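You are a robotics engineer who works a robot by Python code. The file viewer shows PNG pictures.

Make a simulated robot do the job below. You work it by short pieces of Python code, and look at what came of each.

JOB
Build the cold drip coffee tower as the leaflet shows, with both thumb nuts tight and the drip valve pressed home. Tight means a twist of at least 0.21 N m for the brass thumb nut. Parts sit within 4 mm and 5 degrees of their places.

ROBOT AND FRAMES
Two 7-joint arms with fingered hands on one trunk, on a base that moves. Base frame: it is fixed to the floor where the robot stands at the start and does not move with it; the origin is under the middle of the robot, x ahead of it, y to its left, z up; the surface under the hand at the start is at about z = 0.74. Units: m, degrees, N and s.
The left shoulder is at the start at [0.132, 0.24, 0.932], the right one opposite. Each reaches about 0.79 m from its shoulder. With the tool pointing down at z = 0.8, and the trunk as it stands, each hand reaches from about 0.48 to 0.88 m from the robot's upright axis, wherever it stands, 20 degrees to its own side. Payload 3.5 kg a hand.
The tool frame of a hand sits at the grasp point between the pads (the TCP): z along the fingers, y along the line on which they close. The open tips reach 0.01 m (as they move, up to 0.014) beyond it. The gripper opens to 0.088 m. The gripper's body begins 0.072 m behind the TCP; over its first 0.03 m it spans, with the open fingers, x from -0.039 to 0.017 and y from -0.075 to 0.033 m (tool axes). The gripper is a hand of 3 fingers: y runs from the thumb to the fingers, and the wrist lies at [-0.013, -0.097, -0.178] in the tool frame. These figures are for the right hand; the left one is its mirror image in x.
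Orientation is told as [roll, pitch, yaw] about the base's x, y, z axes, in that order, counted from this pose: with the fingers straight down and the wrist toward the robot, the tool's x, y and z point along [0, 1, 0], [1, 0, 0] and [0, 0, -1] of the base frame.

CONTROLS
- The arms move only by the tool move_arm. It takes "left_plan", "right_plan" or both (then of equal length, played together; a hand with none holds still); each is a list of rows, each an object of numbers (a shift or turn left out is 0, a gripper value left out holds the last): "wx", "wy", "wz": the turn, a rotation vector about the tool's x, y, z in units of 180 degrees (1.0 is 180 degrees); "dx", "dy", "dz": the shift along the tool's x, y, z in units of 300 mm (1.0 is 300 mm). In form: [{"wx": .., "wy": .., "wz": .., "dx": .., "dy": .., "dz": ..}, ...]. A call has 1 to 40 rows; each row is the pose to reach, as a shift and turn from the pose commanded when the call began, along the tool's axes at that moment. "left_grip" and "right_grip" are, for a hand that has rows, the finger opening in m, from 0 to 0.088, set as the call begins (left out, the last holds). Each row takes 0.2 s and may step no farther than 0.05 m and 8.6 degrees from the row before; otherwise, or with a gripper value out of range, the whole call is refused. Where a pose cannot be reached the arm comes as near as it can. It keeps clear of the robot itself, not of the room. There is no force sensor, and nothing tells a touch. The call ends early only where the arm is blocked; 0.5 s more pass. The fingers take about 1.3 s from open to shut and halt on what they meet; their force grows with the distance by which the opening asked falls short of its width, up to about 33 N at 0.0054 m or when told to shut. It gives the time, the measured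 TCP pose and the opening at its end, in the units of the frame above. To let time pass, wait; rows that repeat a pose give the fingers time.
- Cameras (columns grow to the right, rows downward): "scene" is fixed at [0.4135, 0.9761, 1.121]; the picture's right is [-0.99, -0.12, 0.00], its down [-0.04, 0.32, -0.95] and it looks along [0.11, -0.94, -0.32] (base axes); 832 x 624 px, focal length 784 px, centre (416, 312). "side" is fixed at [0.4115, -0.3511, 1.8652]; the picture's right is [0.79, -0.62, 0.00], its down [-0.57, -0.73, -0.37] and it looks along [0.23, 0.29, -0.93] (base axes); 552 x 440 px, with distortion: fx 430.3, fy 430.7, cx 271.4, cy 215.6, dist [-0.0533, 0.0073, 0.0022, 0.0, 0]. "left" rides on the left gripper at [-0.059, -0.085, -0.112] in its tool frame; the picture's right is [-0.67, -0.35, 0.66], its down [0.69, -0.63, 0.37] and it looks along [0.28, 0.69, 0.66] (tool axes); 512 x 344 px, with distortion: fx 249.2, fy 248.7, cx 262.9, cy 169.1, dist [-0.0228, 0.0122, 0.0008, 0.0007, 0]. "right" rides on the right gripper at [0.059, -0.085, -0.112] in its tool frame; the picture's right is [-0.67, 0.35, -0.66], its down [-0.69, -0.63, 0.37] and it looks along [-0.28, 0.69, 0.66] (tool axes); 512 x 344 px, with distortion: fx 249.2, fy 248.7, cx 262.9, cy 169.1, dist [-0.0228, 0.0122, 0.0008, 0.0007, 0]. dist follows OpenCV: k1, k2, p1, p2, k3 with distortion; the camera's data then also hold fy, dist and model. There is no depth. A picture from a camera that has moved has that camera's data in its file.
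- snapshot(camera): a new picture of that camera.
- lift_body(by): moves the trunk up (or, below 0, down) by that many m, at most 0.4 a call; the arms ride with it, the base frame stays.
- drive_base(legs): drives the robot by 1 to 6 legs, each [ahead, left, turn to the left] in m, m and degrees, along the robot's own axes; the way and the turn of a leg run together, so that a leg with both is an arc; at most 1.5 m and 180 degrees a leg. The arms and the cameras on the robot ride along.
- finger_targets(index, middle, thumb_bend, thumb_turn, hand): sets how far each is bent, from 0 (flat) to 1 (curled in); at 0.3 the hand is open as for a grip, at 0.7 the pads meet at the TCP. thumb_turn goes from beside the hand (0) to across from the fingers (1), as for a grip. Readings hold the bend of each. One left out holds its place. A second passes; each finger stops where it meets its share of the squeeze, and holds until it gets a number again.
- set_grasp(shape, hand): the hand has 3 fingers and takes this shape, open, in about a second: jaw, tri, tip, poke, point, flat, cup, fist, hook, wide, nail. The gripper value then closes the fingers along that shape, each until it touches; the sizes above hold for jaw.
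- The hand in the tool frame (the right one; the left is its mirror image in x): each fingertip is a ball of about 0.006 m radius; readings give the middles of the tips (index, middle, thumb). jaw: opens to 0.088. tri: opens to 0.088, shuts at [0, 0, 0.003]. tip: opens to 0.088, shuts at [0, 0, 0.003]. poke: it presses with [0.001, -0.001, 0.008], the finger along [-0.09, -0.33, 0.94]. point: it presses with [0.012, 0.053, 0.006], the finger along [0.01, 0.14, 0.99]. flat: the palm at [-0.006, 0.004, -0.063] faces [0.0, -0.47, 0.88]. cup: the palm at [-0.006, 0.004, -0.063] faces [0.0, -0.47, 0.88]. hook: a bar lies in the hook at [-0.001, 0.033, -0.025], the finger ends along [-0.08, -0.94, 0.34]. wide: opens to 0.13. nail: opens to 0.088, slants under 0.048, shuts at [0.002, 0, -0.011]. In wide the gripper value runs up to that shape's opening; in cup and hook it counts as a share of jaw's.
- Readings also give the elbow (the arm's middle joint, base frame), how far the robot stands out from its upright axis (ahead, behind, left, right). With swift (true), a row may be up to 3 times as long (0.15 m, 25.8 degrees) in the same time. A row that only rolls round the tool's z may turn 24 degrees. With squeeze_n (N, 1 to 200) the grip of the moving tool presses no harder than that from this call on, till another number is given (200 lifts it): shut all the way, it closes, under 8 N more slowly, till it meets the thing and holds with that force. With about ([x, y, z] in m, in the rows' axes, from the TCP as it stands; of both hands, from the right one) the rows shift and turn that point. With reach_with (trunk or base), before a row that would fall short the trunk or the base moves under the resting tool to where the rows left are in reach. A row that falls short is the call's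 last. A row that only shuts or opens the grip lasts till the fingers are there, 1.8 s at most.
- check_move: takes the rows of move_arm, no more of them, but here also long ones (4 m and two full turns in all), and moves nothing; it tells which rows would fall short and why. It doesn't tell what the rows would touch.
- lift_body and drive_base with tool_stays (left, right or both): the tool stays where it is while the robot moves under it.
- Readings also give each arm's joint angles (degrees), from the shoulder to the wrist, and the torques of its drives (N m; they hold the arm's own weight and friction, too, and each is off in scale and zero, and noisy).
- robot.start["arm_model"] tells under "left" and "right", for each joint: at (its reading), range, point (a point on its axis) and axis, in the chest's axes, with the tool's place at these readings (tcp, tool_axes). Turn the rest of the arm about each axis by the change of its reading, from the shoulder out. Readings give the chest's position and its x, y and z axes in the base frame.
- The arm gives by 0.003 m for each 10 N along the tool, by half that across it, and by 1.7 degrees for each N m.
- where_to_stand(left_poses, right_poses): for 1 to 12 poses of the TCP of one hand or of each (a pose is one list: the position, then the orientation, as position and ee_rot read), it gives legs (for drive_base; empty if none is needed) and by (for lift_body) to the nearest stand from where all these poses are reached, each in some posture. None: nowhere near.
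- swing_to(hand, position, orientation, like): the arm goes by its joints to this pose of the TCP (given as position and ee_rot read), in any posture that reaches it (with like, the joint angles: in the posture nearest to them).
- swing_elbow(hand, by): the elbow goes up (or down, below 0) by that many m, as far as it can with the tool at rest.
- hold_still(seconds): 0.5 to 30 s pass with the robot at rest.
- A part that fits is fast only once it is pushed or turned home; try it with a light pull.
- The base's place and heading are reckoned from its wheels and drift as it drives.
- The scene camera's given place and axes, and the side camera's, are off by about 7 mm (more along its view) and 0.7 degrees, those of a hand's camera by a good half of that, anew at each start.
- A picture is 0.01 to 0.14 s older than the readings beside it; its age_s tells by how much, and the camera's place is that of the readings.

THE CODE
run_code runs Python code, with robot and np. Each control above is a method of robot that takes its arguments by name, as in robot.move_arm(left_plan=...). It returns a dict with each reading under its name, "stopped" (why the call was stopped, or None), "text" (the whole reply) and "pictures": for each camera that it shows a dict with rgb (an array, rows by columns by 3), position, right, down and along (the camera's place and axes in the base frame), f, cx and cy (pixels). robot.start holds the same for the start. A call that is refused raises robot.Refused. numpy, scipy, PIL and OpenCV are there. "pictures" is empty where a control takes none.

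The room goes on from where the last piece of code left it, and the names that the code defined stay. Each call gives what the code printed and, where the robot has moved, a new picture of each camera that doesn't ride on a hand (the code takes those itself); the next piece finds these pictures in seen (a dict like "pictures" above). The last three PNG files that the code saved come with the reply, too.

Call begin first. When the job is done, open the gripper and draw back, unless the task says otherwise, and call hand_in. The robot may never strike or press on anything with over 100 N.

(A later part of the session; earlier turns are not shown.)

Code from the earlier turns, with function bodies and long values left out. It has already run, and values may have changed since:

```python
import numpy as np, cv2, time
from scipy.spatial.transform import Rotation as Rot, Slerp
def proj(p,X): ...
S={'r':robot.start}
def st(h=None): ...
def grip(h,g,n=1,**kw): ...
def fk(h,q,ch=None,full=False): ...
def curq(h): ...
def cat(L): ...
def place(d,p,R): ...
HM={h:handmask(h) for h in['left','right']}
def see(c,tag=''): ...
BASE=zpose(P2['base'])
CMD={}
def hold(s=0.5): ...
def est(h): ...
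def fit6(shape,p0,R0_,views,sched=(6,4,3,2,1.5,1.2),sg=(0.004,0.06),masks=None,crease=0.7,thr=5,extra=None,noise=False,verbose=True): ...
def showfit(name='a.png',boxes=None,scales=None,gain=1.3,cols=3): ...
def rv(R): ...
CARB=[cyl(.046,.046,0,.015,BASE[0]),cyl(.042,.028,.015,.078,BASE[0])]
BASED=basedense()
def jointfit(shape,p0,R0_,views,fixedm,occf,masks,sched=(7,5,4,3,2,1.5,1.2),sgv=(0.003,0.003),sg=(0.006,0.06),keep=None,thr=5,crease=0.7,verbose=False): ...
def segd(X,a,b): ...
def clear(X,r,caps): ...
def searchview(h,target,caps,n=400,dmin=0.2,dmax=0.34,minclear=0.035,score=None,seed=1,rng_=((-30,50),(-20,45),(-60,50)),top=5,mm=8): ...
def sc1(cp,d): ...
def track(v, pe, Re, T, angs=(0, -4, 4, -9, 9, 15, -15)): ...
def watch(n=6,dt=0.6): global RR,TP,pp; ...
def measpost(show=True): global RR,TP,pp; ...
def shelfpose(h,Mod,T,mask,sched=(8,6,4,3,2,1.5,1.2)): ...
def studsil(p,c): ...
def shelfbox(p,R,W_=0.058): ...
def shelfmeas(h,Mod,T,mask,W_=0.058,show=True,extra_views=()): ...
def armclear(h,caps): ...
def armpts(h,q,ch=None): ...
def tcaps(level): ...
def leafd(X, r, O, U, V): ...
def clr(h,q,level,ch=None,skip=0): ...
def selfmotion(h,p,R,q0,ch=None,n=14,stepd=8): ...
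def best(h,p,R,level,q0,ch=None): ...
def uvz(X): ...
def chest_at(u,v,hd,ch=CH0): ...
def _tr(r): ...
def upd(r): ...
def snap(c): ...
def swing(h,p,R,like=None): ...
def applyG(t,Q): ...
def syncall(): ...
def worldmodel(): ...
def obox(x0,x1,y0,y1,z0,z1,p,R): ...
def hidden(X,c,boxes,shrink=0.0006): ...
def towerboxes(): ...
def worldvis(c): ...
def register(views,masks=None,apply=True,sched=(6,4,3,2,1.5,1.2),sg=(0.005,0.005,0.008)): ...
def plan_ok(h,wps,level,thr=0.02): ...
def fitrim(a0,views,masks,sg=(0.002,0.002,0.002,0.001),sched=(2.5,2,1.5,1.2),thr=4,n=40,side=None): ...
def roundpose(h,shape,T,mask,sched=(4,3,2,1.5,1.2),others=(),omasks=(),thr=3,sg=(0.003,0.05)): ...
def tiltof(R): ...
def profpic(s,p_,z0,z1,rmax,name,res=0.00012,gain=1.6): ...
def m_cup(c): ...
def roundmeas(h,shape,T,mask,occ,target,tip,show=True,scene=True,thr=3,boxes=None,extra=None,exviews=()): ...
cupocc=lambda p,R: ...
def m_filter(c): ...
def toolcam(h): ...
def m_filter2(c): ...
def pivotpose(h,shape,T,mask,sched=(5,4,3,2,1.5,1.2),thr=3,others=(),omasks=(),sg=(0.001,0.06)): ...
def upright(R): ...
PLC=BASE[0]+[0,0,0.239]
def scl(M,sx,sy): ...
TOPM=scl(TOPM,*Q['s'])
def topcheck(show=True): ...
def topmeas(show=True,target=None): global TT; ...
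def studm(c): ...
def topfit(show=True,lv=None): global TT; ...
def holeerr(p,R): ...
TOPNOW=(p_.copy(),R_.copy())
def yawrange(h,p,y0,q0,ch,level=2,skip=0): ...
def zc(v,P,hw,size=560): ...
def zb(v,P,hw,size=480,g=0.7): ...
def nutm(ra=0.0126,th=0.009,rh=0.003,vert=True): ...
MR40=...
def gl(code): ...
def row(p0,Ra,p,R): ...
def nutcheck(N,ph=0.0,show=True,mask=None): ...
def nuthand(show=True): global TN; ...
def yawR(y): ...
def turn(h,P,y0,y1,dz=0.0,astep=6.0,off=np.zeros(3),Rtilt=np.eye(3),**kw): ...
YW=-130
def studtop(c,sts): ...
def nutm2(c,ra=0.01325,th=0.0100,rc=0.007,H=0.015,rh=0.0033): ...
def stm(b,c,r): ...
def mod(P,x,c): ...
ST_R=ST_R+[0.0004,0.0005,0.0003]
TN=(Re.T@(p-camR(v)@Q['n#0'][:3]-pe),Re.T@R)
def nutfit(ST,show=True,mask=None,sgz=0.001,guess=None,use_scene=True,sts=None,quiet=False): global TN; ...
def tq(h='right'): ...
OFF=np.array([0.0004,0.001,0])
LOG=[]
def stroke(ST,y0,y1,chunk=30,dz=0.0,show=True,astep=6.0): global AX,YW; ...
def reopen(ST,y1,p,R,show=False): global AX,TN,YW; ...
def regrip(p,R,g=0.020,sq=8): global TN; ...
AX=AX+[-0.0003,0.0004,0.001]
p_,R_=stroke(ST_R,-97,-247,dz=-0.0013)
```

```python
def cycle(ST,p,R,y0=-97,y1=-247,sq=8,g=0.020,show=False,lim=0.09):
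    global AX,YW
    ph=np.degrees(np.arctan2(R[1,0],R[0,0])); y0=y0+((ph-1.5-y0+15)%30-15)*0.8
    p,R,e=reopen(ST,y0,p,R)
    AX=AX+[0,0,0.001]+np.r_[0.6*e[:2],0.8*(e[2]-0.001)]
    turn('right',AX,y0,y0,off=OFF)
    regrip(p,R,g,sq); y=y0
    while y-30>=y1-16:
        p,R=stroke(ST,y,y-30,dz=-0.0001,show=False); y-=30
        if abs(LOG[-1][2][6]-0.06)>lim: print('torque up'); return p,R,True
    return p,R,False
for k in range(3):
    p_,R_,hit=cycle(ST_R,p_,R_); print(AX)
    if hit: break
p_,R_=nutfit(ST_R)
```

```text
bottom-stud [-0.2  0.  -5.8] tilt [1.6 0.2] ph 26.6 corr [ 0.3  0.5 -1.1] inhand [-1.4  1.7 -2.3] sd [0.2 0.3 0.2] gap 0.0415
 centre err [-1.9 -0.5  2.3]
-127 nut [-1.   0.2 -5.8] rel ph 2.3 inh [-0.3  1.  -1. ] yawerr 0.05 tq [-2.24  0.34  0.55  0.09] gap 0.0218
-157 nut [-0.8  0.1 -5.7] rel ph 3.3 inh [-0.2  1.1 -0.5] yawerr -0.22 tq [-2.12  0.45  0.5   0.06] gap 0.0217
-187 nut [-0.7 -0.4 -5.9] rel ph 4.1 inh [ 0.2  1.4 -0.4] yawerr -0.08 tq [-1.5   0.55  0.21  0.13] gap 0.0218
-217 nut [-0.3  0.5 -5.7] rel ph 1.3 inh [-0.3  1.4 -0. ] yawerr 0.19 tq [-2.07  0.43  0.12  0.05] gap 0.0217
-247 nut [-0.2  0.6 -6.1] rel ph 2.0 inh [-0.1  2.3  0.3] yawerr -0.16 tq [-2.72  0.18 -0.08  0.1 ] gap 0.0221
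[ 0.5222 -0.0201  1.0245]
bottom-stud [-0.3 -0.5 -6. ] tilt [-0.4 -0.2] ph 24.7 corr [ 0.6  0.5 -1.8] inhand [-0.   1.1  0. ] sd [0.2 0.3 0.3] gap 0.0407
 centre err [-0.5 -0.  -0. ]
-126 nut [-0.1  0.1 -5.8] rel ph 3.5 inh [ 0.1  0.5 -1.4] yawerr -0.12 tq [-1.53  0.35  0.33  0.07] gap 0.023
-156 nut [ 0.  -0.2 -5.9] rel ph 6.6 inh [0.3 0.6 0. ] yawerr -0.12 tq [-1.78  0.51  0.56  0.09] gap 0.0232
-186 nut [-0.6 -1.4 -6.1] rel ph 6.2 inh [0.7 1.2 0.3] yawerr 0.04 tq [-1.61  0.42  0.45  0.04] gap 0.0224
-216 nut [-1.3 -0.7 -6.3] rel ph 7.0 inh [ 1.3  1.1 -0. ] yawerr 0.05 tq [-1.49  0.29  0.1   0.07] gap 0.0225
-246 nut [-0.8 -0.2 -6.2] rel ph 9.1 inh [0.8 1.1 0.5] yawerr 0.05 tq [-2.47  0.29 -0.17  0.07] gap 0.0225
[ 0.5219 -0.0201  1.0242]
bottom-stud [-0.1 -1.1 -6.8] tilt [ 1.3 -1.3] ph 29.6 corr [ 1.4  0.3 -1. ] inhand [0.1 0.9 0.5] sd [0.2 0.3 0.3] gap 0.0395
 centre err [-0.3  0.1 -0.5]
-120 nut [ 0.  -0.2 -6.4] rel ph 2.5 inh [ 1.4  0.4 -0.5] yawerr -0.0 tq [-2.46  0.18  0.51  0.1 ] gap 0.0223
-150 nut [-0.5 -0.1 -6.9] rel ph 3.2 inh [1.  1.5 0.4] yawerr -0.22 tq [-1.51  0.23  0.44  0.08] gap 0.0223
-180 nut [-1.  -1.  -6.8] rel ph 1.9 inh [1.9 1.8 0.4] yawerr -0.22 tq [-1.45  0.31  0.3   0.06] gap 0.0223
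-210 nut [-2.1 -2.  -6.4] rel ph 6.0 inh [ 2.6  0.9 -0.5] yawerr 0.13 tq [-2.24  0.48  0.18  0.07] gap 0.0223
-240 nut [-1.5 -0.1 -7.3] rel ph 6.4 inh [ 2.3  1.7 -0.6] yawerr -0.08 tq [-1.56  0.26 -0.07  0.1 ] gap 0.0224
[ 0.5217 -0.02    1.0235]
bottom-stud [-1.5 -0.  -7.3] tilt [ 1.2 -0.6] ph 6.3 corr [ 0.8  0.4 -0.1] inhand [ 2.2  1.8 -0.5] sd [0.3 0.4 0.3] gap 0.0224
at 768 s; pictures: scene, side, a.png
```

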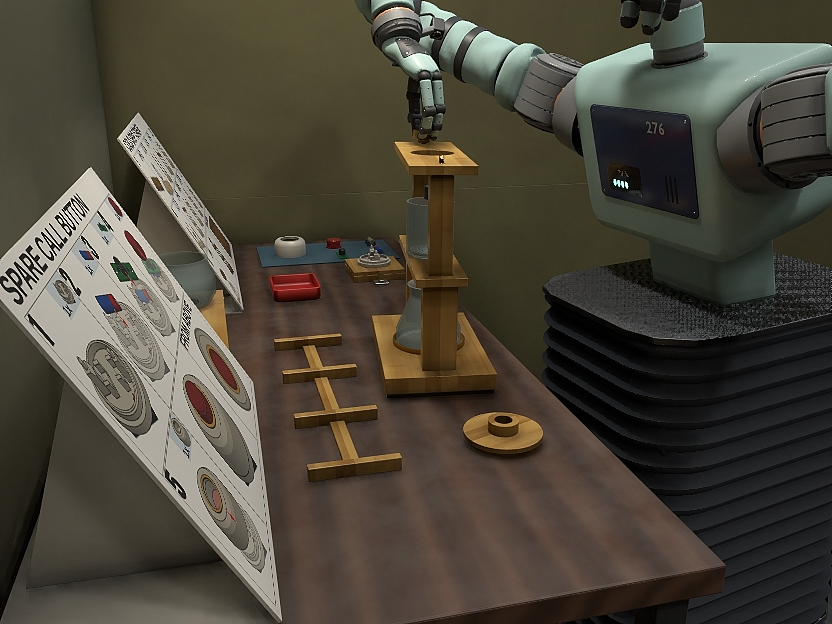

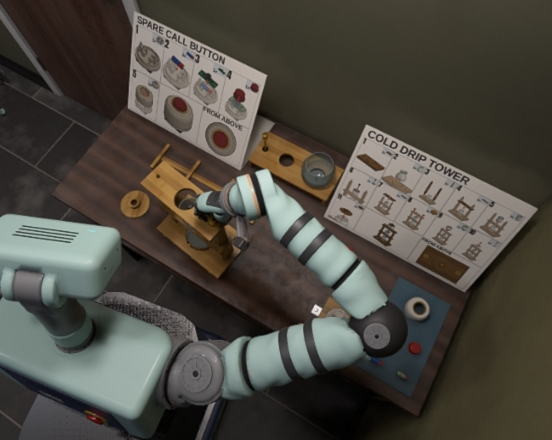

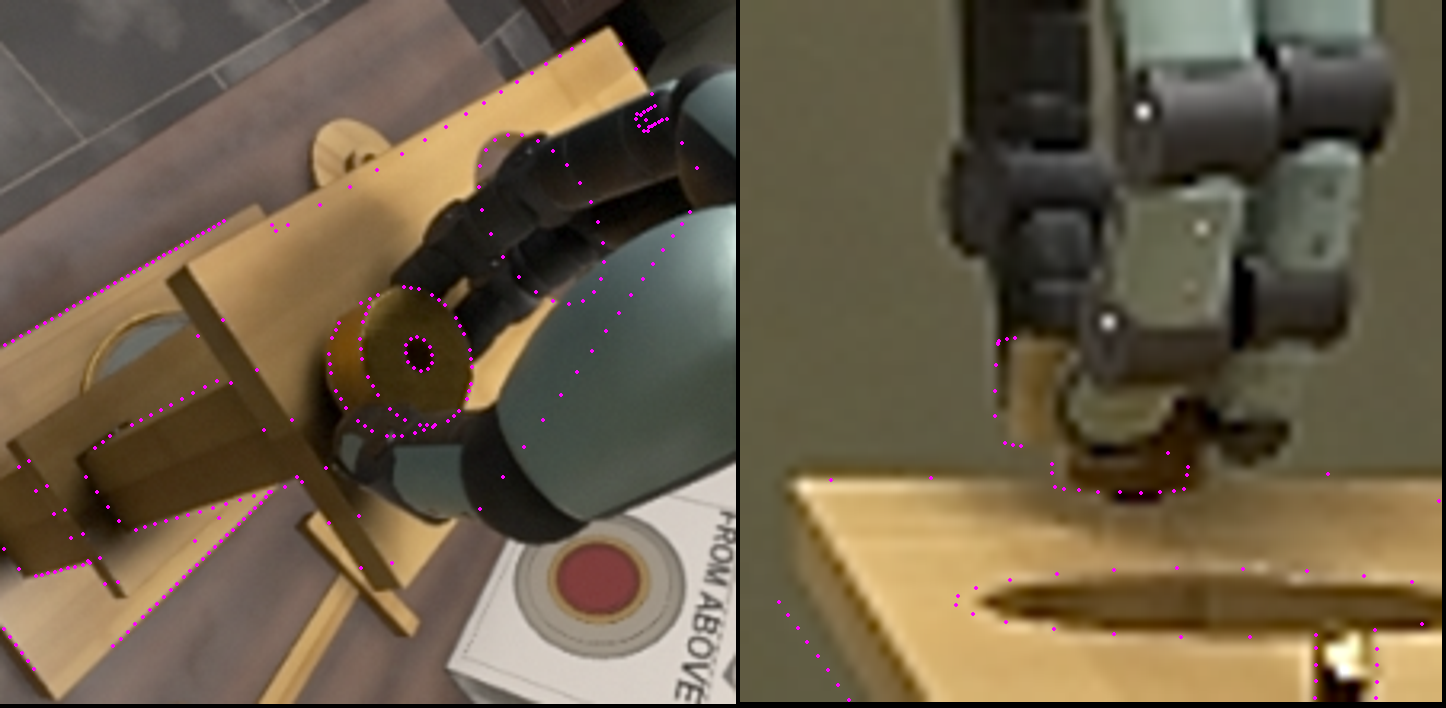

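```python
AX=np.array([0.5230,-0.0198,AX[2]])
grip('right',0.042,3); turn('right',AX+[0,0,0.001],YW,-170,off=OFF,astep=8); YW=-170; hold(0.5)
p_,R_=nutfit(ST_R,True,mask=MR40,guess=(p_,R_))
```

```text
bottom-stud [-0.3 -0.2 -7.2] tilt [-0.2 -1. ] ph 6.2 corr [ 1.2  0.  -0.2] inhand [-0.4  2.5  0.7] sd [0.2 0.2 0.2] gap 0.0405
at 773 s; pictures: scene, side, a.png
```

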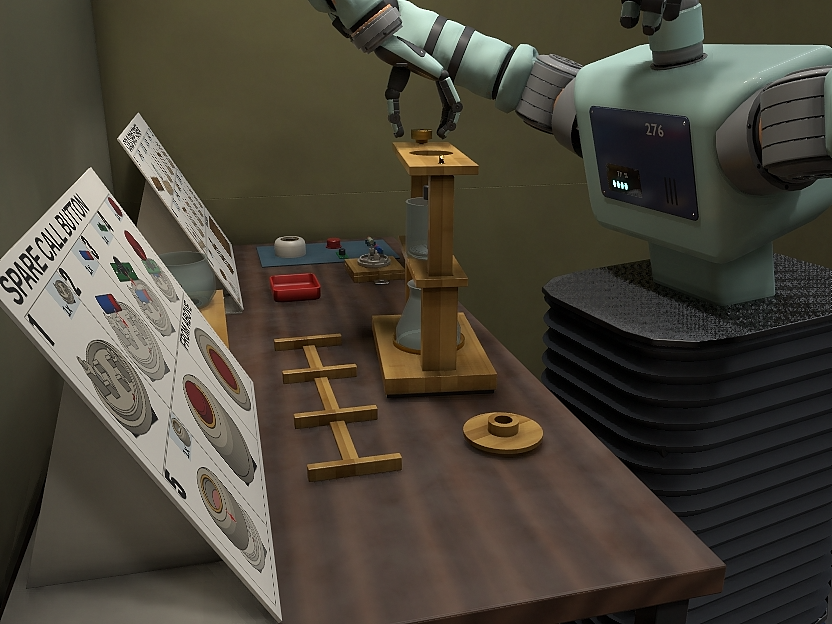

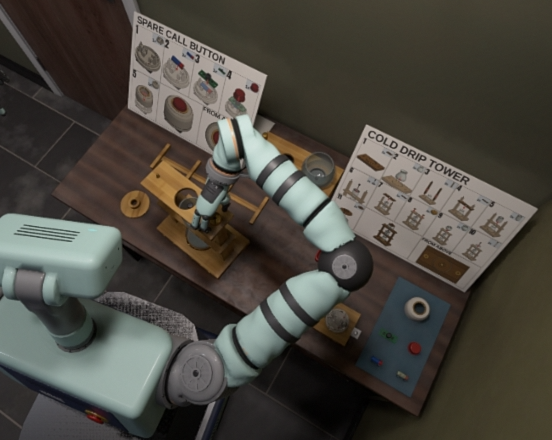

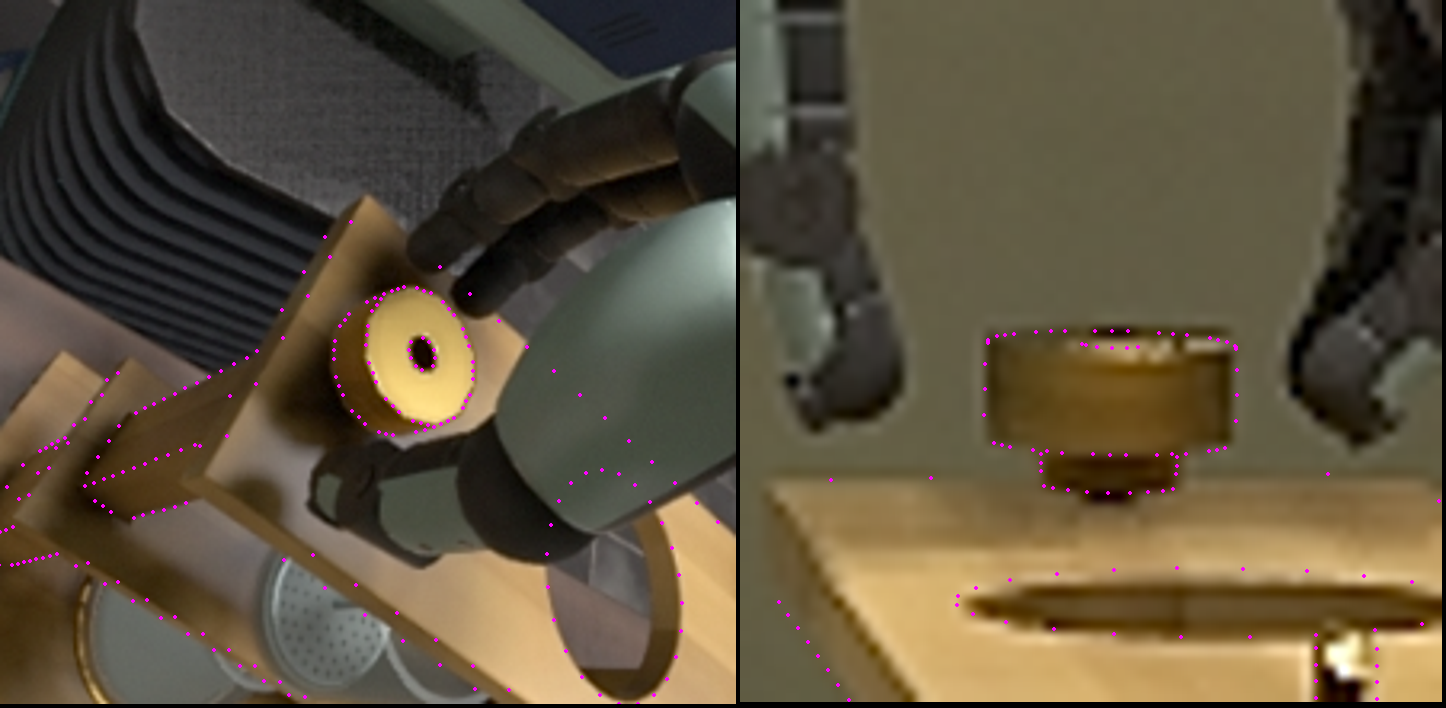

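```python
OFF0=np.array([0.0003,0.0011,0])
def cycle(ST,p,R,y0=-97,y1=-247,sq=8,g=0.020,show=False,lim=0.09,ch=25):
    global AX,YW,OFF
    ph=np.degrees(np.arctan2(R[1,0],R[0,0])); y0=y0+((ph-1.5-y0+15)%30-15)*0.8
    OFF=OFF0.copy()
    p,R,e=reopen(ST,y0,p,R)
    AX=np.r_[AX[:2],p[2]-0.0012]
    turn('right',AX,y0,y0,off=OFF)
    regrip(p,R,g,sq); y=y0
    while y-ch>=y1-10:
        p,R=stroke(ST,y,y-ch,chunk=ch,dz=-0.0001,show=False); y-=ch
        OFF=OFF+0.7*(np.r_[TN[0][:2],0]-OFF)
        if abs(LOG[-1][2][6]-0.07)>lim: print('torque up'); return p,R,True
    return p,R,False
for k in range(3):
    p_,R_,hit=cycle(ST_R,p_,R_); print(AX)
    if hit: break
p_,R_=nutfit(ST_R)
```

```text
bottom-stud [-0.4 -1.4 -7.5] tilt [ 1.8 -0.3] ph 6.2 corr [ 1.4 -1.1 -0.5] inhand [-1.8  1.5  0.5] sd [0.2 0.4 0.3] gap 0.0405
 centre err [-2.1 -0.5 -0.5]
-112 nut [-0.3 -0.1 -7.3] rel ph 2.2 inh [-0.7 -0.2 -3.5] yawerr 0.11 tq [-2.49  0.17  0.35  0.12] gap 0.022
-137 nut [-0.2 -0.4 -6.7] rel ph 4.1 inh [-0.4  0.7 -2.8] yawerr -0.21 tq [-2.19  0.3   0.33  0.12] gap 0.021
-162 nut [ 0.6 -0.4 -7.1] rel ph 5.1 inh [-0.7  0.2 -2.4] yawerr -0.19 tq [-1.64  0.24  0.36  0.03] gap 0.0212
-187 nut [-0.5 -1.1 -7.2] rel ph 6.4 inh [-0.7  1.2 -2.7] yawerr -0.11 tq [-2.13  0.21  0.13  0.08] gap 0.0226
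-212 nut [-0.7 -1.  -7.2] rel ph 7.0 inh [-0.5  0.8 -2.5] yawerr 0.14 tq [-1.91  0.37  0.14  0.05] gap 0.022
-237 nut [-0.1 -0.  -7.3] rel ph 5.0 inh [-0.9  0.8 -2.7] yawerr 0.19 tq [-2.24  0.2  -0.02  0.07] gap 0.0204
[ 0.523  -0.0198  1.0207]
bottom-stud [ 0.1 -1.2 -7.4] tilt [-0.5  0.3] ph 9.2 corr [ 0.9 -0.1 -1. ] inhand [-0.7  0.3 -3.2] sd [0.2 0.4 0.3] gap 0.0409
 centre err [-1.1  0.7  3.2]
-111 nut [-0.5  0.3 -7.7] rel ph 6.7 inh [-0.5 -0.4 -3.6] yawerr 0.1 tq [-2.2   0.17  0.32  0.09] gap 0.0217
-136 nut [ 0.2 -0.5 -7.4] rel ph 7.6 inh [-0.9  0.3 -2.3] yawerr -0.08 tq [-2.14  0.16  0.38  0.02] gap 0.0199
-161 nut [ 0.2 -0.7 -7.4] rel ph 6.7 inh [-0.8  0.3 -2.4] yawerr 0.01 tq [-1.66  0.31  0.42  0.04] gap 0.0226
-186 nut [-0.7 -1.3 -7.4] rel ph 6.4 inh [-0.6  1.  -2.7] yawerr 0.08 tq [-1.28  0.39  0.27  0.09] gap 0.0215
-211 nut [ 0.3 -0.8 -6.9] rel ph 6.6 inh [-1.1  0.5 -1.7] yawerr -0.16 tq [-2.12  0.37  0.05  0.1 ] gap 0.0212
-236 nut [-0.5  0.3 -7.9] rel ph 4.1 inh [-0.9  0.9 -1.4] yawerr 0.0 tq [-1.92  0.2  -0.16  0.1 ] gap 0.0215
[ 0.523  -0.0198  1.0208]
bottom-stud [ 0.3 -0.9 -8.2] tilt [ 2.2 -0.3] ph 7.7 corr [-0.9 -0.6 -0.7] inhand [ 0.7  1.2 -2.5] sd [0.3 0.4 0.3] gap 0.0413
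 centre err [ 0.4 -0.1  2.5]
-111 nut [ 0.2 -0.3 -8.1] rel ph 5.6 inh [ 0.2  0.2 -3.2] yawerr -0.2 tq [-2.4   0.12  0.32  0.07] gap 0.021
-136 nut [-0.8  0.1 -8. ] rel ph 5.2 inh [-0.5 -0.2 -3. ] yawerr -0.12 tq [-1.44  0.34  0.37  0.13] gap 0.0221
-161 nut [-0.  -0.5 -7.9] rel ph 7.2 inh [-0.6  0.8 -2.2] yawerr -0.12 tq [-1.4   0.48  0.39  0.14] gap 0.023
-186 nut [-0.  -1.1 -8. ] rel ph 8.3 inh [ 0.3  1.5 -2.6] yawerr -0.16 tq [-1.5   0.27  0.18  0.06] gap 0.023
-211 nut [-0.4 -0.8 -7.9] rel ph 9.4 inh [-0.   1.  -2.3] yawerr -0.19 tq [-1.63  0.34  0.03  0.11] gap 0.0239
-236 nut [-0.3  0.3 -8.4] rel ph 9.7 inh [-0.2  1.2 -2.5] yawerr 0.03 tq [-2.05  0.16 -0.15  0.11] gap 0.0243
[ 0.523  -0.0198  1.02  ]
bottom-stud [-0.3  0.2 -8.4] tilt [1.  0.8] ph 13.1 corr [-1.1  0.6 -0.6] inhand [-0.1  1.2 -2.5] sd [0.2 0.4 0.3] gap 0.0243
at 827 s; pictures: scene, side, a.png
```

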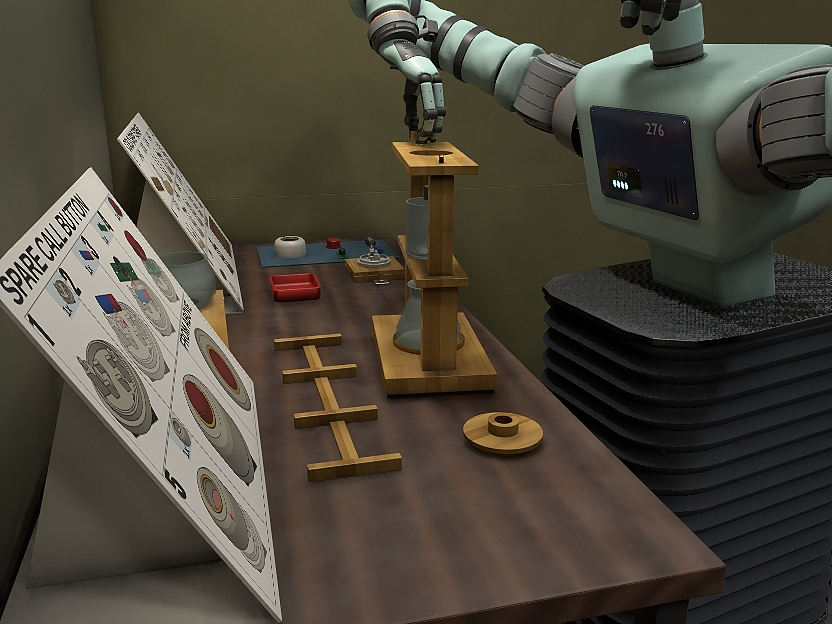

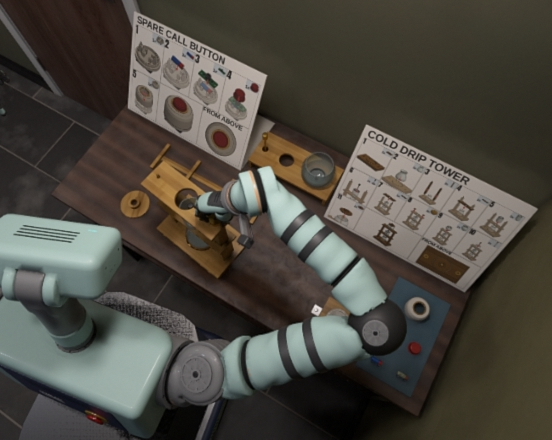

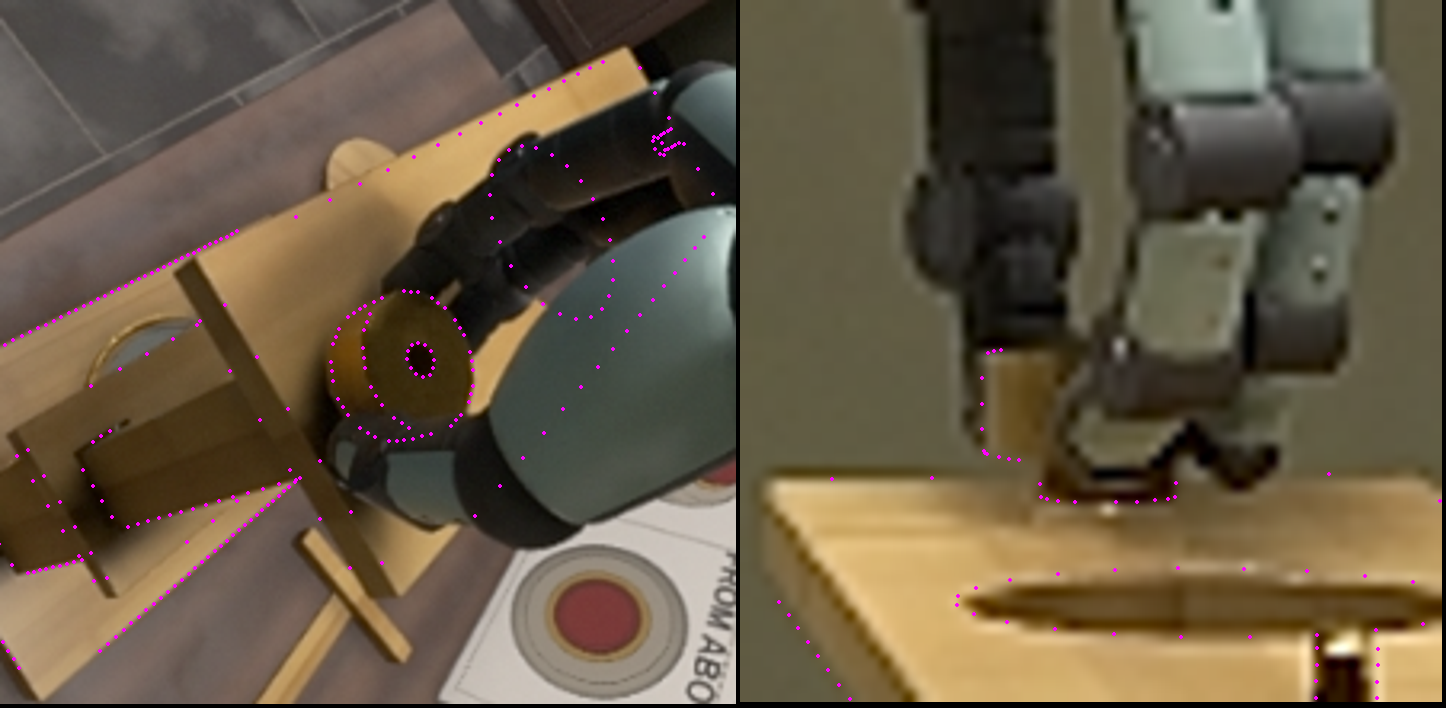

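```python
def cycle(ST,p,R,y0=-97,y1=-247,sq=8,g=0.020,show=False,lim=0.09,ch=25,dzz=-0.0002):
    global AX,YW,OFF
    ph=np.degrees(np.arctan2(R[1,0],R[0,0])); y0=y0+((ph-1.5-y0+15)%30-15)*0.8
    OFF=OFF0.copy()
    p,R,e=reopen(ST,y0,p,R)
    AX=np.r_[AX[:2],p[2]+dzz]
    turn('right',AX,y0,y0,off=OFF)
    regrip(p,R,g,sq); y=y0
    while y-ch>=y1-10:
        p,R=stroke(ST,y,y-ch,chunk=ch,dz=-0.00005,show=False); y-=ch
        OFF=OFF+0.7*(np.r_[TN[0][:2],0]-OFF)
        if abs(LOG[-1][2][6]-0.07)>lim: print('torque up'); return p,R,True
    return p,R,False
for k in range(2):
    p_,R_,hit=cycle(ST_R,p_,R_,sq=12,g=0.019,ch=15); print(AX)
    if hit: break
p_,R_=nutfit(ST_R)
```

```text
bottom-stud [-0.5 -0.5 -8.5] tilt [0.7 0.8] ph 11.0 corr [-1.   0.4 -2.1] inhand [ 0.1  0.7 -2.9] sd [0.3 0.3 0.2] gap 0.042
 centre err [-0.1  0.5  2.9]
-121 nut [ 0.2  0.3 -8.2] rel ph -0.5 inh [-0.3  0.  -3.1] yawerr 0.19 tq [-2.25  0.05  0.29  0.03] gap 0.02
-136 nut [-0.  -0.6 -8.1] rel ph -0.2 inh [-0.6  0.4 -2. ] yawerr 0.19 tq [-1.54  0.38  0.48  0.07] gap 0.0209
-151 nut [-0.2 -0.5 -8.2] rel ph -1.3 inh [-1.   1.8 -1.6] yawerr -0.21 tq [-1.37  0.56  0.46  0.15] gap 0.021
-166 nut [ 0.2 -0.7 -8.3] rel ph 1.1 inh [-1.   1.7 -1.7] yawerr 0.31 tq [-1.85  0.5   0.46  0.04] gap 0.021
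-181 nut [ 0.1 -1.2 -8.2] rel ph 0.8 inh [-1.   1.8 -1.6] yawerr -0.18 tq [-1.68  0.61  0.3   0.11] gap 0.021
-196 nut [-0.2 -1.4 -8.3] rel ph 3.0 inh [-1.   2.1 -1. ] yawerr 0.07 tq [-1.71  0.51  0.15  0.06] gap 0.0217
-211 nut [-0.5 -1.6 -8.3] rel ph -0.1 inh [-0.3  1.3 -1.9] yawerr -0.14 tq [-2.05  0.47  0.08  0.08] gap 0.0217
-226 nut [-0.2 -0.1 -8.6] rel ph 1.1 inh [-1.   1.3 -2. ] yawerr -0.03 tq [-2.27  0.41 -0.02  0.06] gap 0.0205
-241 nut [-0.3 -0.6 -8. ] rel ph 2.6 inh [-0.7  1.2 -1.5] yawerr -0.08 tq [-2.51  0.22 -0.07  0.12] gap 0.0203
-256 nut [ 0.2  0.2 -8.4] rel ph 0.9 inh [-0.7  1.2 -1.5] yawerr -0.07 tq [-2.76  0.07 -0.24  0.15] gap 0.0199
[ 0.523  -0.0198  1.0208]
bottom-stud [-0.  -0.5 -8.7] tilt [-0.2  0.1] ph 13.3 corr [-0.4 -0.4 -1.6] inhand [ 0.4  0.8 -2.6] sd [0.3 0.3 0.2] gap 0.0416
 centre err [0.2 0.2 2.6]
-119 nut [-0.4  0.2 -8.5] rel ph -0.2 inh [-0.1 -0.2 -3.4] yawerr -0.02 tq [-2.27  0.28  0.44  0.07] gap 0.0214
-134 nut [-0.9 -0.5 -8.6] rel ph 0.6 inh [-0.6  0.5 -2.5] yawerr -0.01 tq [-1.78  0.37  0.36  0.08] gap 0.0206
-149 nut [-0.2 -1.1 -8.5] rel ph 0.3 inh [-0.8  1.9 -1.2] yawerr -0.13 tq [-1.49  0.32  0.45  0.07] gap 0.0206
-164 nut [ 0.2 -0.6 -8.7] rel ph 2.6 inh [-0.7  1.4 -1.3] yawerr 0.22 tq [-1.5   0.23  0.16  0.09] gap 0.0205
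-179 nut [ 0.1 -1.3 -8.6] rel ph 3.9 inh [-0.4  1.8 -2. ] yawerr 0.17 tq [-1.31  0.29  0.12  0.1 ] gap 0.0213
-194 nut [-0.3 -1.3 -8.5] rel ph 4.9 inh [-0.7  1.7 -2.3] yawerr 0.17 tq [-1.36  0.23  0.18  0.05] gap 0.0214
-209 nut [-0.7 -1.6 -8.5] rel ph 1.4 inh [-0.2  1.4 -1.9] yawerr 0.15 tq [-1.62  0.29  0.22  0.05] gap 0.021
-224 nut [-0.5 -0.2 -8.6] rel ph 2.1 inh [-0.7  1.9 -2.1] yawerr 0.24 tq [-1.56  0.29  0.04  0.1 ] gap 0.0218
-239 nut [-0.2 -0.  -8.9] rel ph 4.2 inh [-1.1  1.1 -2.4] yawerr 0.18 tq [-2.02  0.23  0.08  0.17] gap 0.0218
torque up
[ 0.523  -0.0198  1.0207]
bottom-stud [-0.3 -0.2 -8.7] tilt [0.8 2. ] ph 4.3 corr [-1.2  1.9 -0.6] inhand [-1.   0.9 -2.5] sd [0.2 0.4 0.3] gap 0.0218
at 866 s; pictures: scene, side, a.png
```

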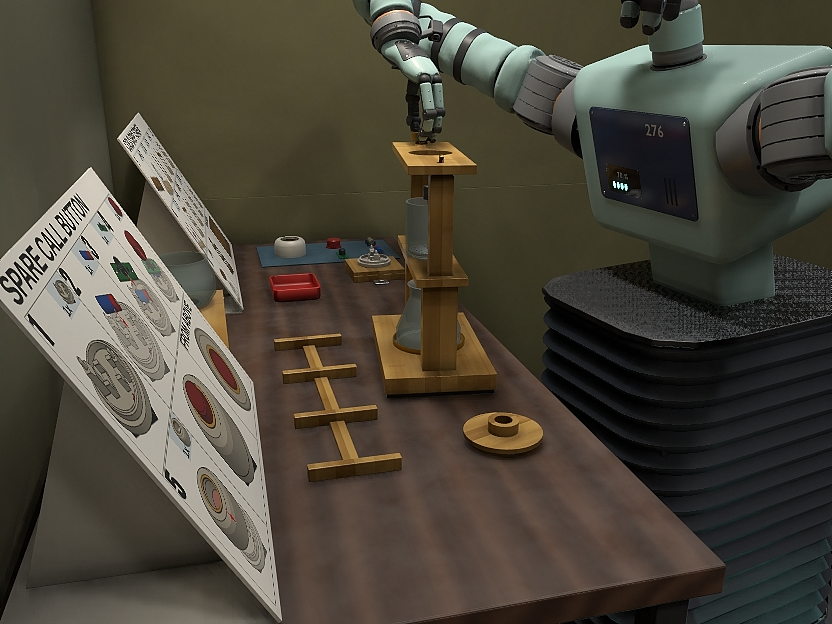

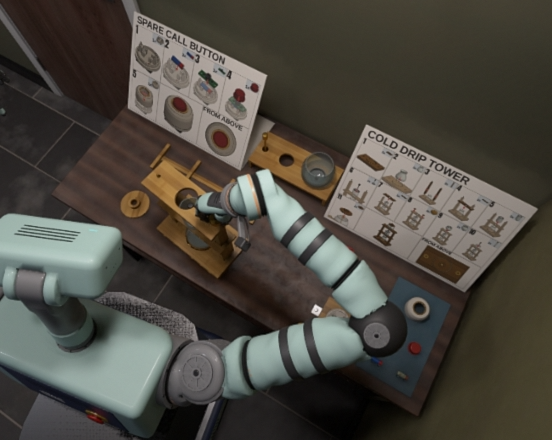

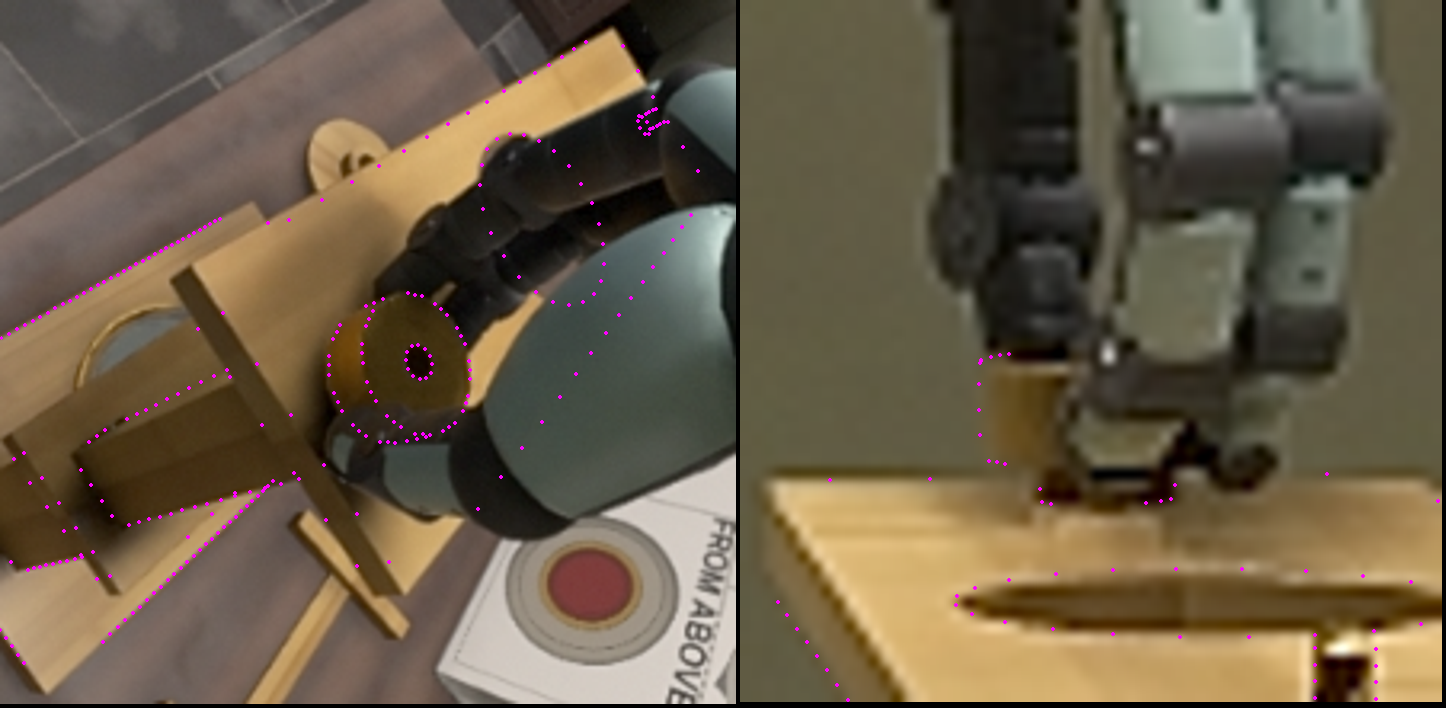

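```python
def tqavg(n=4,h='right'):
    L=[]
    for i in range(n): hold(0.5); L.append(tq(h))
    return np.array(L)
def wrench(dt,h='right',n=4):
    q=curq(h); p,R,pts,axs=fk(h,q,None,True); J=np.zeros((6,7))
    for i in range(7):
        dq=np.zeros(7); dq[i]=0.01; p2,R2=fk(h,q+dq)
        J[:3,i]=(p2-p)/np.radians(0.01); J[3:,i]=Rot.from_matrix(R2@R.T).as_rotvec()/np.radians(0.01)
    Sn=np.diag(np.array([0.35,0.3,0.3,0.3,0.07,0.07,0.025])**2); S0=np.diag(np.array([4,4,4,0.06,0.06,0.5])**2)
    K_=S0@J@np.linalg.inv(J.T@S0@J+Sn); w=K_@dt; C_=S0-K_@J.T@S0
    return w,np.sqrt(np.diag(C_)),J
A1=tqavg(5); print(A1)
grip('right',0.042,3); A0=tqavg(5); print(A0)
w_,sw,J_=wrench(A1.mean(0)-A0.mean(0)); print(np.round(w_,3),np.round(sw,3)); print(np.round(J_,3))
```

```text
[[ 8.84  1.3   4.61 -1.77  0.15  0.08  0.07]
 [ 8.62  1.65  4.5  -1.84  0.15  0.03  0.13]
 [ 8.43  1.66  4.87 -1.83  0.19  0.06  0.11]
 [ 8.74  1.61  4.58 -1.96  0.15  0.08  0.11]
 [ 8.31  1.47  4.85 -1.46  0.2   0.07  0.1 ]]
[[ 8.84  1.66  4.92 -2.21  0.16 -0.15  0.08]
 [ 8.84  1.51  5.04 -2.02  0.16 -0.16  0.07]
 [ 8.66  1.49  4.9  -2.    0.19 -0.15  0.09]
 [ 8.94  1.42  4.91 -1.94  0.16 -0.13  0.06]
 [ 8.78  1.67  5.08 -2.01  0.19 -0.14  0.08]]
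[-0.108 -0.913 -0.783 -0.006 -0.005 -0.031] [0.458 0.574 0.699 0.058 0.057 0.047]
[[-0.049  0.229 -0.064 -0.301 -0.181 -0.062 -0.031]
 [ 0.072 -0.155  0.086 -0.133 -0.032 -0.163 -0.006]
 [ 0.293  0.096  0.28  -0.172  0.046 -0.051  0.007]
 [ 0.579  0.327  0.807 -0.447 -0.154 -0.93  -0.301]
 [-0.765 -0.101 -0.488 -0.136  0.985  0.365  0.521]
 [ 0.284 -0.94   0.333  0.884  0.073 -0.038 -0.799]]
at 873 s; pictures: scene, side
```

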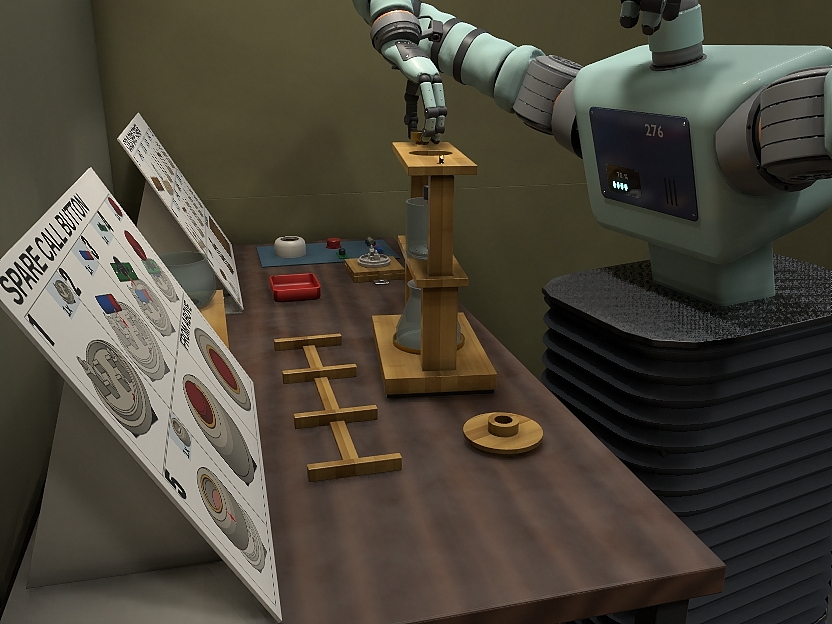

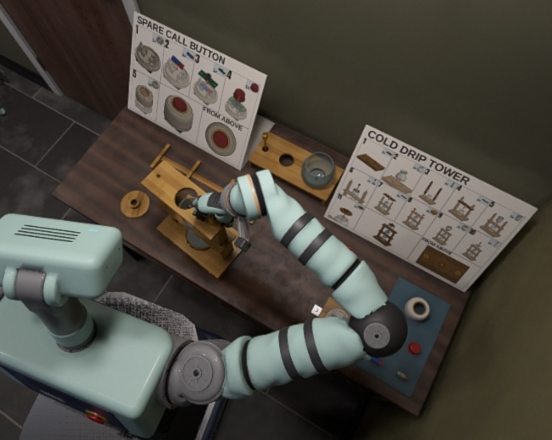

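```python
def basepose(show=False):
    s=see('scene'); p,R=fit6(BASED,*BASE,[s],masks=[None],sched=(4,3,2,1.5,1.2),sg=[0.004,0.004,0.0003,0.004,0.004,0.04],verbose=False)
    return np.round((p-BASE[0])*1000,1),rv(BASE[1].T@R)
def tighten(ST,p,R,y0=-140,y1=-235,sq=20,g=0.016,ch=8,goal=0.30,dzz=0.0):
    global AX,YW,OFF
    ph=np.degrees(np.arctan2(R[1,0],R[0,0])); y0=y0+((ph-1.5-y0+15)%30-15)*0.8
    OFF=OFF0.copy(); p,R,e=reopen(ST,y0,p,R)
    AX=np.r_[AX[:2],p[2]+dzz]; turn('right',AX,y0,y0,off=OFF)
    B0=tqavg(3).mean(0); print('base',basepose(),B0)
    regrip(p,R,g,sq); y=y0; p,R=nutfit(ST,False)
    while y-ch>=y1:
        OFF=OFF+0.7*(np.r_[TN[0][:2],0]-OFF)
        p,R=stroke(ST,y,y-ch,chunk=ch,show=False,astep=3); y-=ch
        t7=np.mean([LOG[-1][2][6],tqavg(2)[:,6].mean()]); tw=(t7-B0[6])/0.8; bp=basepose(); print('     twist',round(tw,3),'base',*bp)
        if tw>goal or abs(bp[1][2])>1.5 or np.abs(TN[0][:2]).max()>0.005: break
    return p,R
p_,R_=tighten(ST_R,p_,R_)
p_,R_=nutfit(ST_R)
```

```text
bottom-stud [-0.9  0.5 -9.3] tilt [1.9 0.2] ph 4.2 corr [-0.1  0.2  0.3] inhand [-0.8  1.7 -1.7] sd [0.2 0.3 0.2] gap 0.0412
 centre err [-1.1  0.6  1.7]
base (array([-0.2,  0.8, -0. ]), array([-0.09, -0.02,  0.01])) [12.46    3.1133  5.4733 -1.42    0.29    0.3333  0.06  ]
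bottom-stud [-0.4  0.  -8.9] tilt [0.8 0.2] ph 2.3 corr [-0.1  0.2  0.4] inhand [-0.2  1.3 -2.5] sd [0.3 0.3 0.2] gap 0.0216
-153 nut [-0.9  0.2 -9. ] rel ph 1.9 inh [-0.9  1.7 -2.9] yawerr 0.14 tq [-1.59  0.23  0.29  0.05] gap 0.0217
     twist 0.006 base [-0.2  0.7  0. ] [-0.1  -0.03  0.  ]
-161 nut [-0.5 -1.  -9.1] rel ph 2.3 inh [-0.8  1.4 -2.1] yawerr 0.11 tq [-1.46  0.23  0.27  0.16] gap 0.0211
     twist 0.097 base [-0.2  0.8 -0. ] [-0.09 -0.02  0.  ]
-169 nut [-0.1 -1.  -8.7] rel ph 3.3 inh [-0.8  1.1 -2.2] yawerr 0.07 tq [-1.48  0.41  0.33  0.09] gap 0.021
     twist 0.081 base [-0.2  0.9 -0. ] [-0.1  -0.02  0.01]
-177 nut [-0.8 -1.6 -8.9] rel ph 0.7 inh [ 0.1  2.1 -2.2] yawerr 0.24 tq [-1.21  0.36  0.29  0.15] gap 0.0207
     twist 0.106 base [-0.2  0.7  0. ] [-0.1  -0.03  0.02]
-185 nut [-0.3 -1.1 -8.8] rel ph 1.6 inh [-0.8  1.4 -2.4] yawerr -0.04 tq [-1.69  0.19  0.27  0.12] gap 0.0206
     twist 0.106 base [-0.2  0.8 -0. ] [-0.1  -0.03  0.  ]
-193 nut [-0.7 -1.3 -8.6] rel ph 4.2 inh [-0.2  1.6 -2.7] yawerr 0.4 tq [-1.65  0.4   0.21  0.15] gap 0.0202
     twist 0.141 base [-0.2  0.7  0. ] [-0.1  -0.02 -0.01]
-201 nut [-0.7 -1.4 -8.8] rel ph 6.3 inh [-0.   1.4 -2.6] yawerr 0.55 tq [-1.75  0.17  0.22  0.15] gap 0.0202
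     twist 0.131 base [-0.2  0.7 -0. ] [-0.09 -0.02  0.01]
-209 nut [-0.3 -1.5 -8.3] rel ph 5.8 inh [-0.1  1.2 -2.9] yawerr 0.36 tq [-1.7   0.4  -0.01  0.18] gap 0.0203
     twist 0.156 base [-0.2  0.7 -0. ] [-0.09 -0.02  0.  ]
-217 nut [ 0.2  0.1 -8.8] rel ph 6.6 inh [-1.   1.5 -2.5] yawerr 0.04 tq [-1.92  0.32 -0.18  0.2 ] gap 0.0205
     twist 0.197 base [-0.2  0.7 -0. ] [-0.09 -0.02  0.  ]
-225 nut [-0.5 -0.  -8.8] rel ph 5.8 inh [-0.6  2.2 -2.6] yawerr 0.33 tq [-1.54  0.16  0.15  0.29] gap 0.0198
     twist 0.262 base [-0.2  0.7 -0. ] [-0.09 -0.02  0.02]
-233 nut [-0.5  0.6 -8.9] rel ph 8.8 inh [-1.2  2.1 -2.4] yawerr 0.41 tq [-2.02  0.14  0.15  0.25] gap 0.0198
     twist 0.25 base [-0.1  0.7  0. ] [-0.1  -0.02  0.02]
bottom-stud [-0.6  0.5 -8.8] tilt [0.6 1.9] ph 15.5 corr [-0.8  1.  -0.9] inhand [-1.1  2.  -2.5] sd [0.2 0.4 0.3] gap 0.0198
at 904 s; pictures: scene, side, a.png
```

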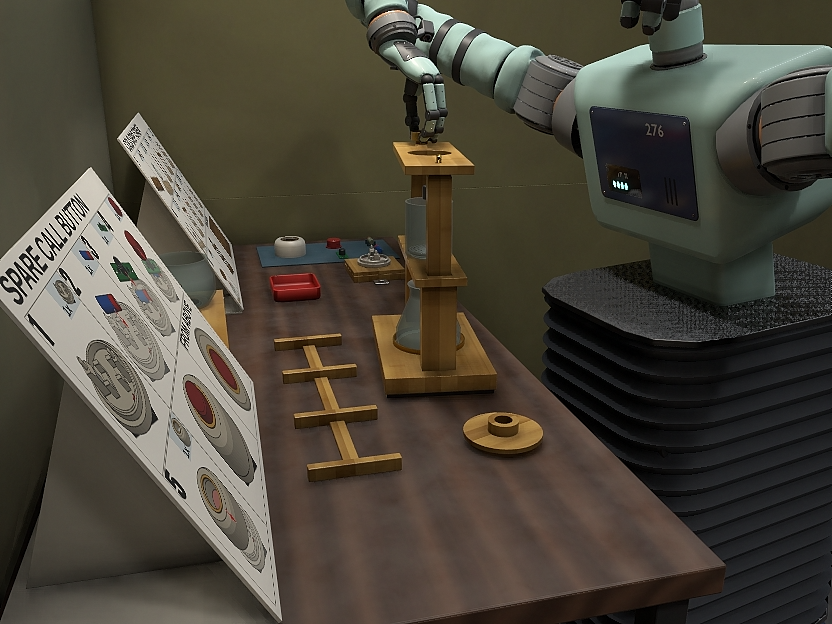

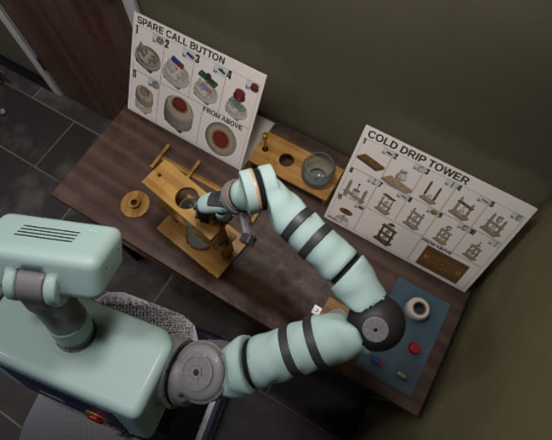

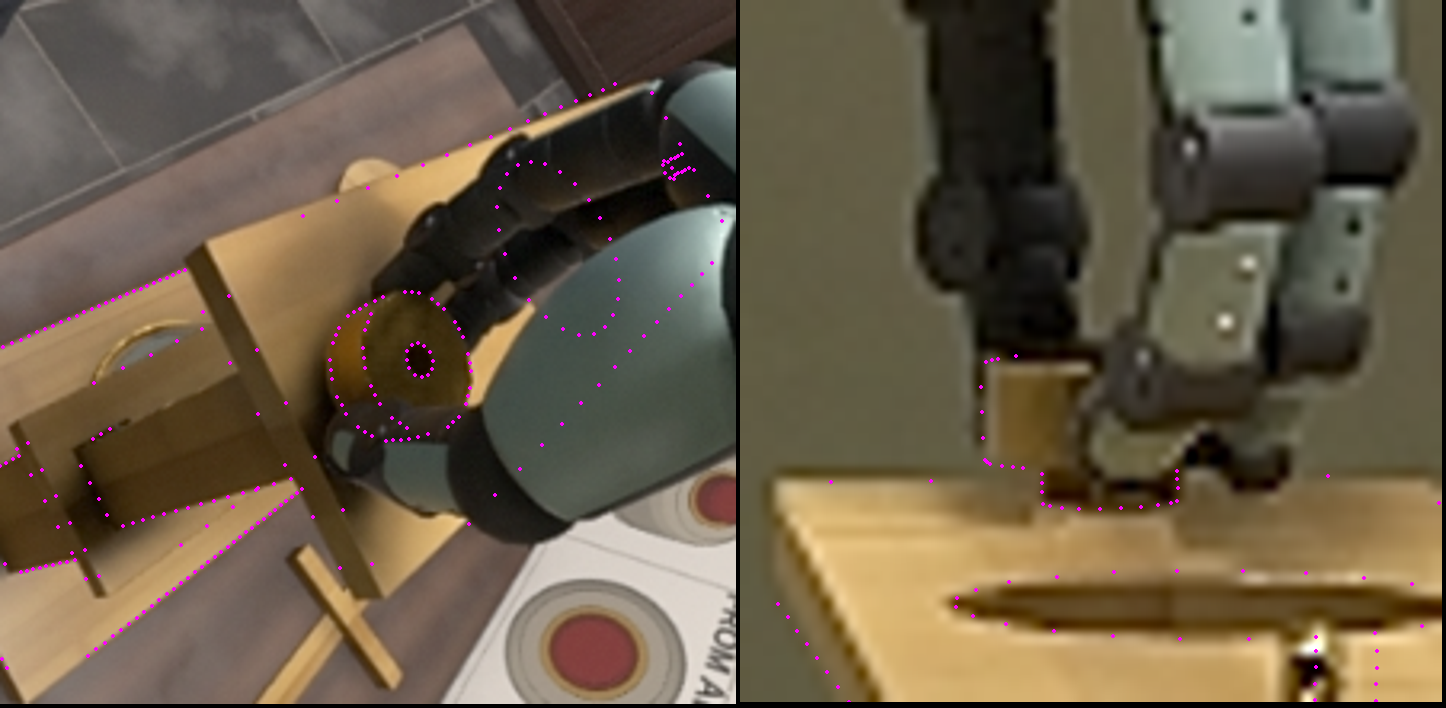

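```python
def twistmeas():
    A1=tqavg(5); grip('right',0.042,3); A0=tqavg(5)
    w_,sw,J_=wrench(A1.mean(0)-A0.mean(0)); print('j7 held',A1[:,6],'free',A0[:,6]); print('wrench',np.round(w_,3),'sd',np.round(sw,3))
def frame(show=True):
    v=see('right'); s=see('scene'); FX=cat([place(BASED,*BASE)])
    p,R=jointfit(TOPM,*TOPNOW,[v,s],FX,lambda p,R: shelfbox(p,R,0.073)+CARB,[HM['right'],None],sgv=(0.0015,0.002),sched=(5,4,3,2.5,2,1.5,1.2))
    loc=lambda y: np.round(BASE[1].T@(p+R@[0,y,0]-PLC)*1000-[0,y*1000,0],1)
    print('shelf L',loc(.085),'R',loc(-.085),'rot',rv(BASE[1].T@R),'base',basepose())
    if show: u=proj(s,p)[0]; showfit(boxes=[(0,0,512,344),(u[0]-50,u[1]-35,u[0]+55,u[1]+70)],scales=[2,6.5],cols=2)
    return p,R
twistmeas(); frame()
```

```text
j7 held [0.09 0.05 0.02 0.04 0.  ] free [0.07 0.07 0.05 0.03 0.07]
wrench [ 0.324  0.63  -0.586  0.003 -0.004 -0.006] sd [0.466 0.56  0.69  0.058 0.057 0.046]
shelf L [-0.9  0.2 -0.2] R [-0.9  0.2 -0.3] rot [ 0.06  0.25 -0.01] base (array([-0.1,  0.7, -0. ]), array([-0.1 , -0.03,  0.03]))
at 911 s; pictures: scene, side, a.png
```

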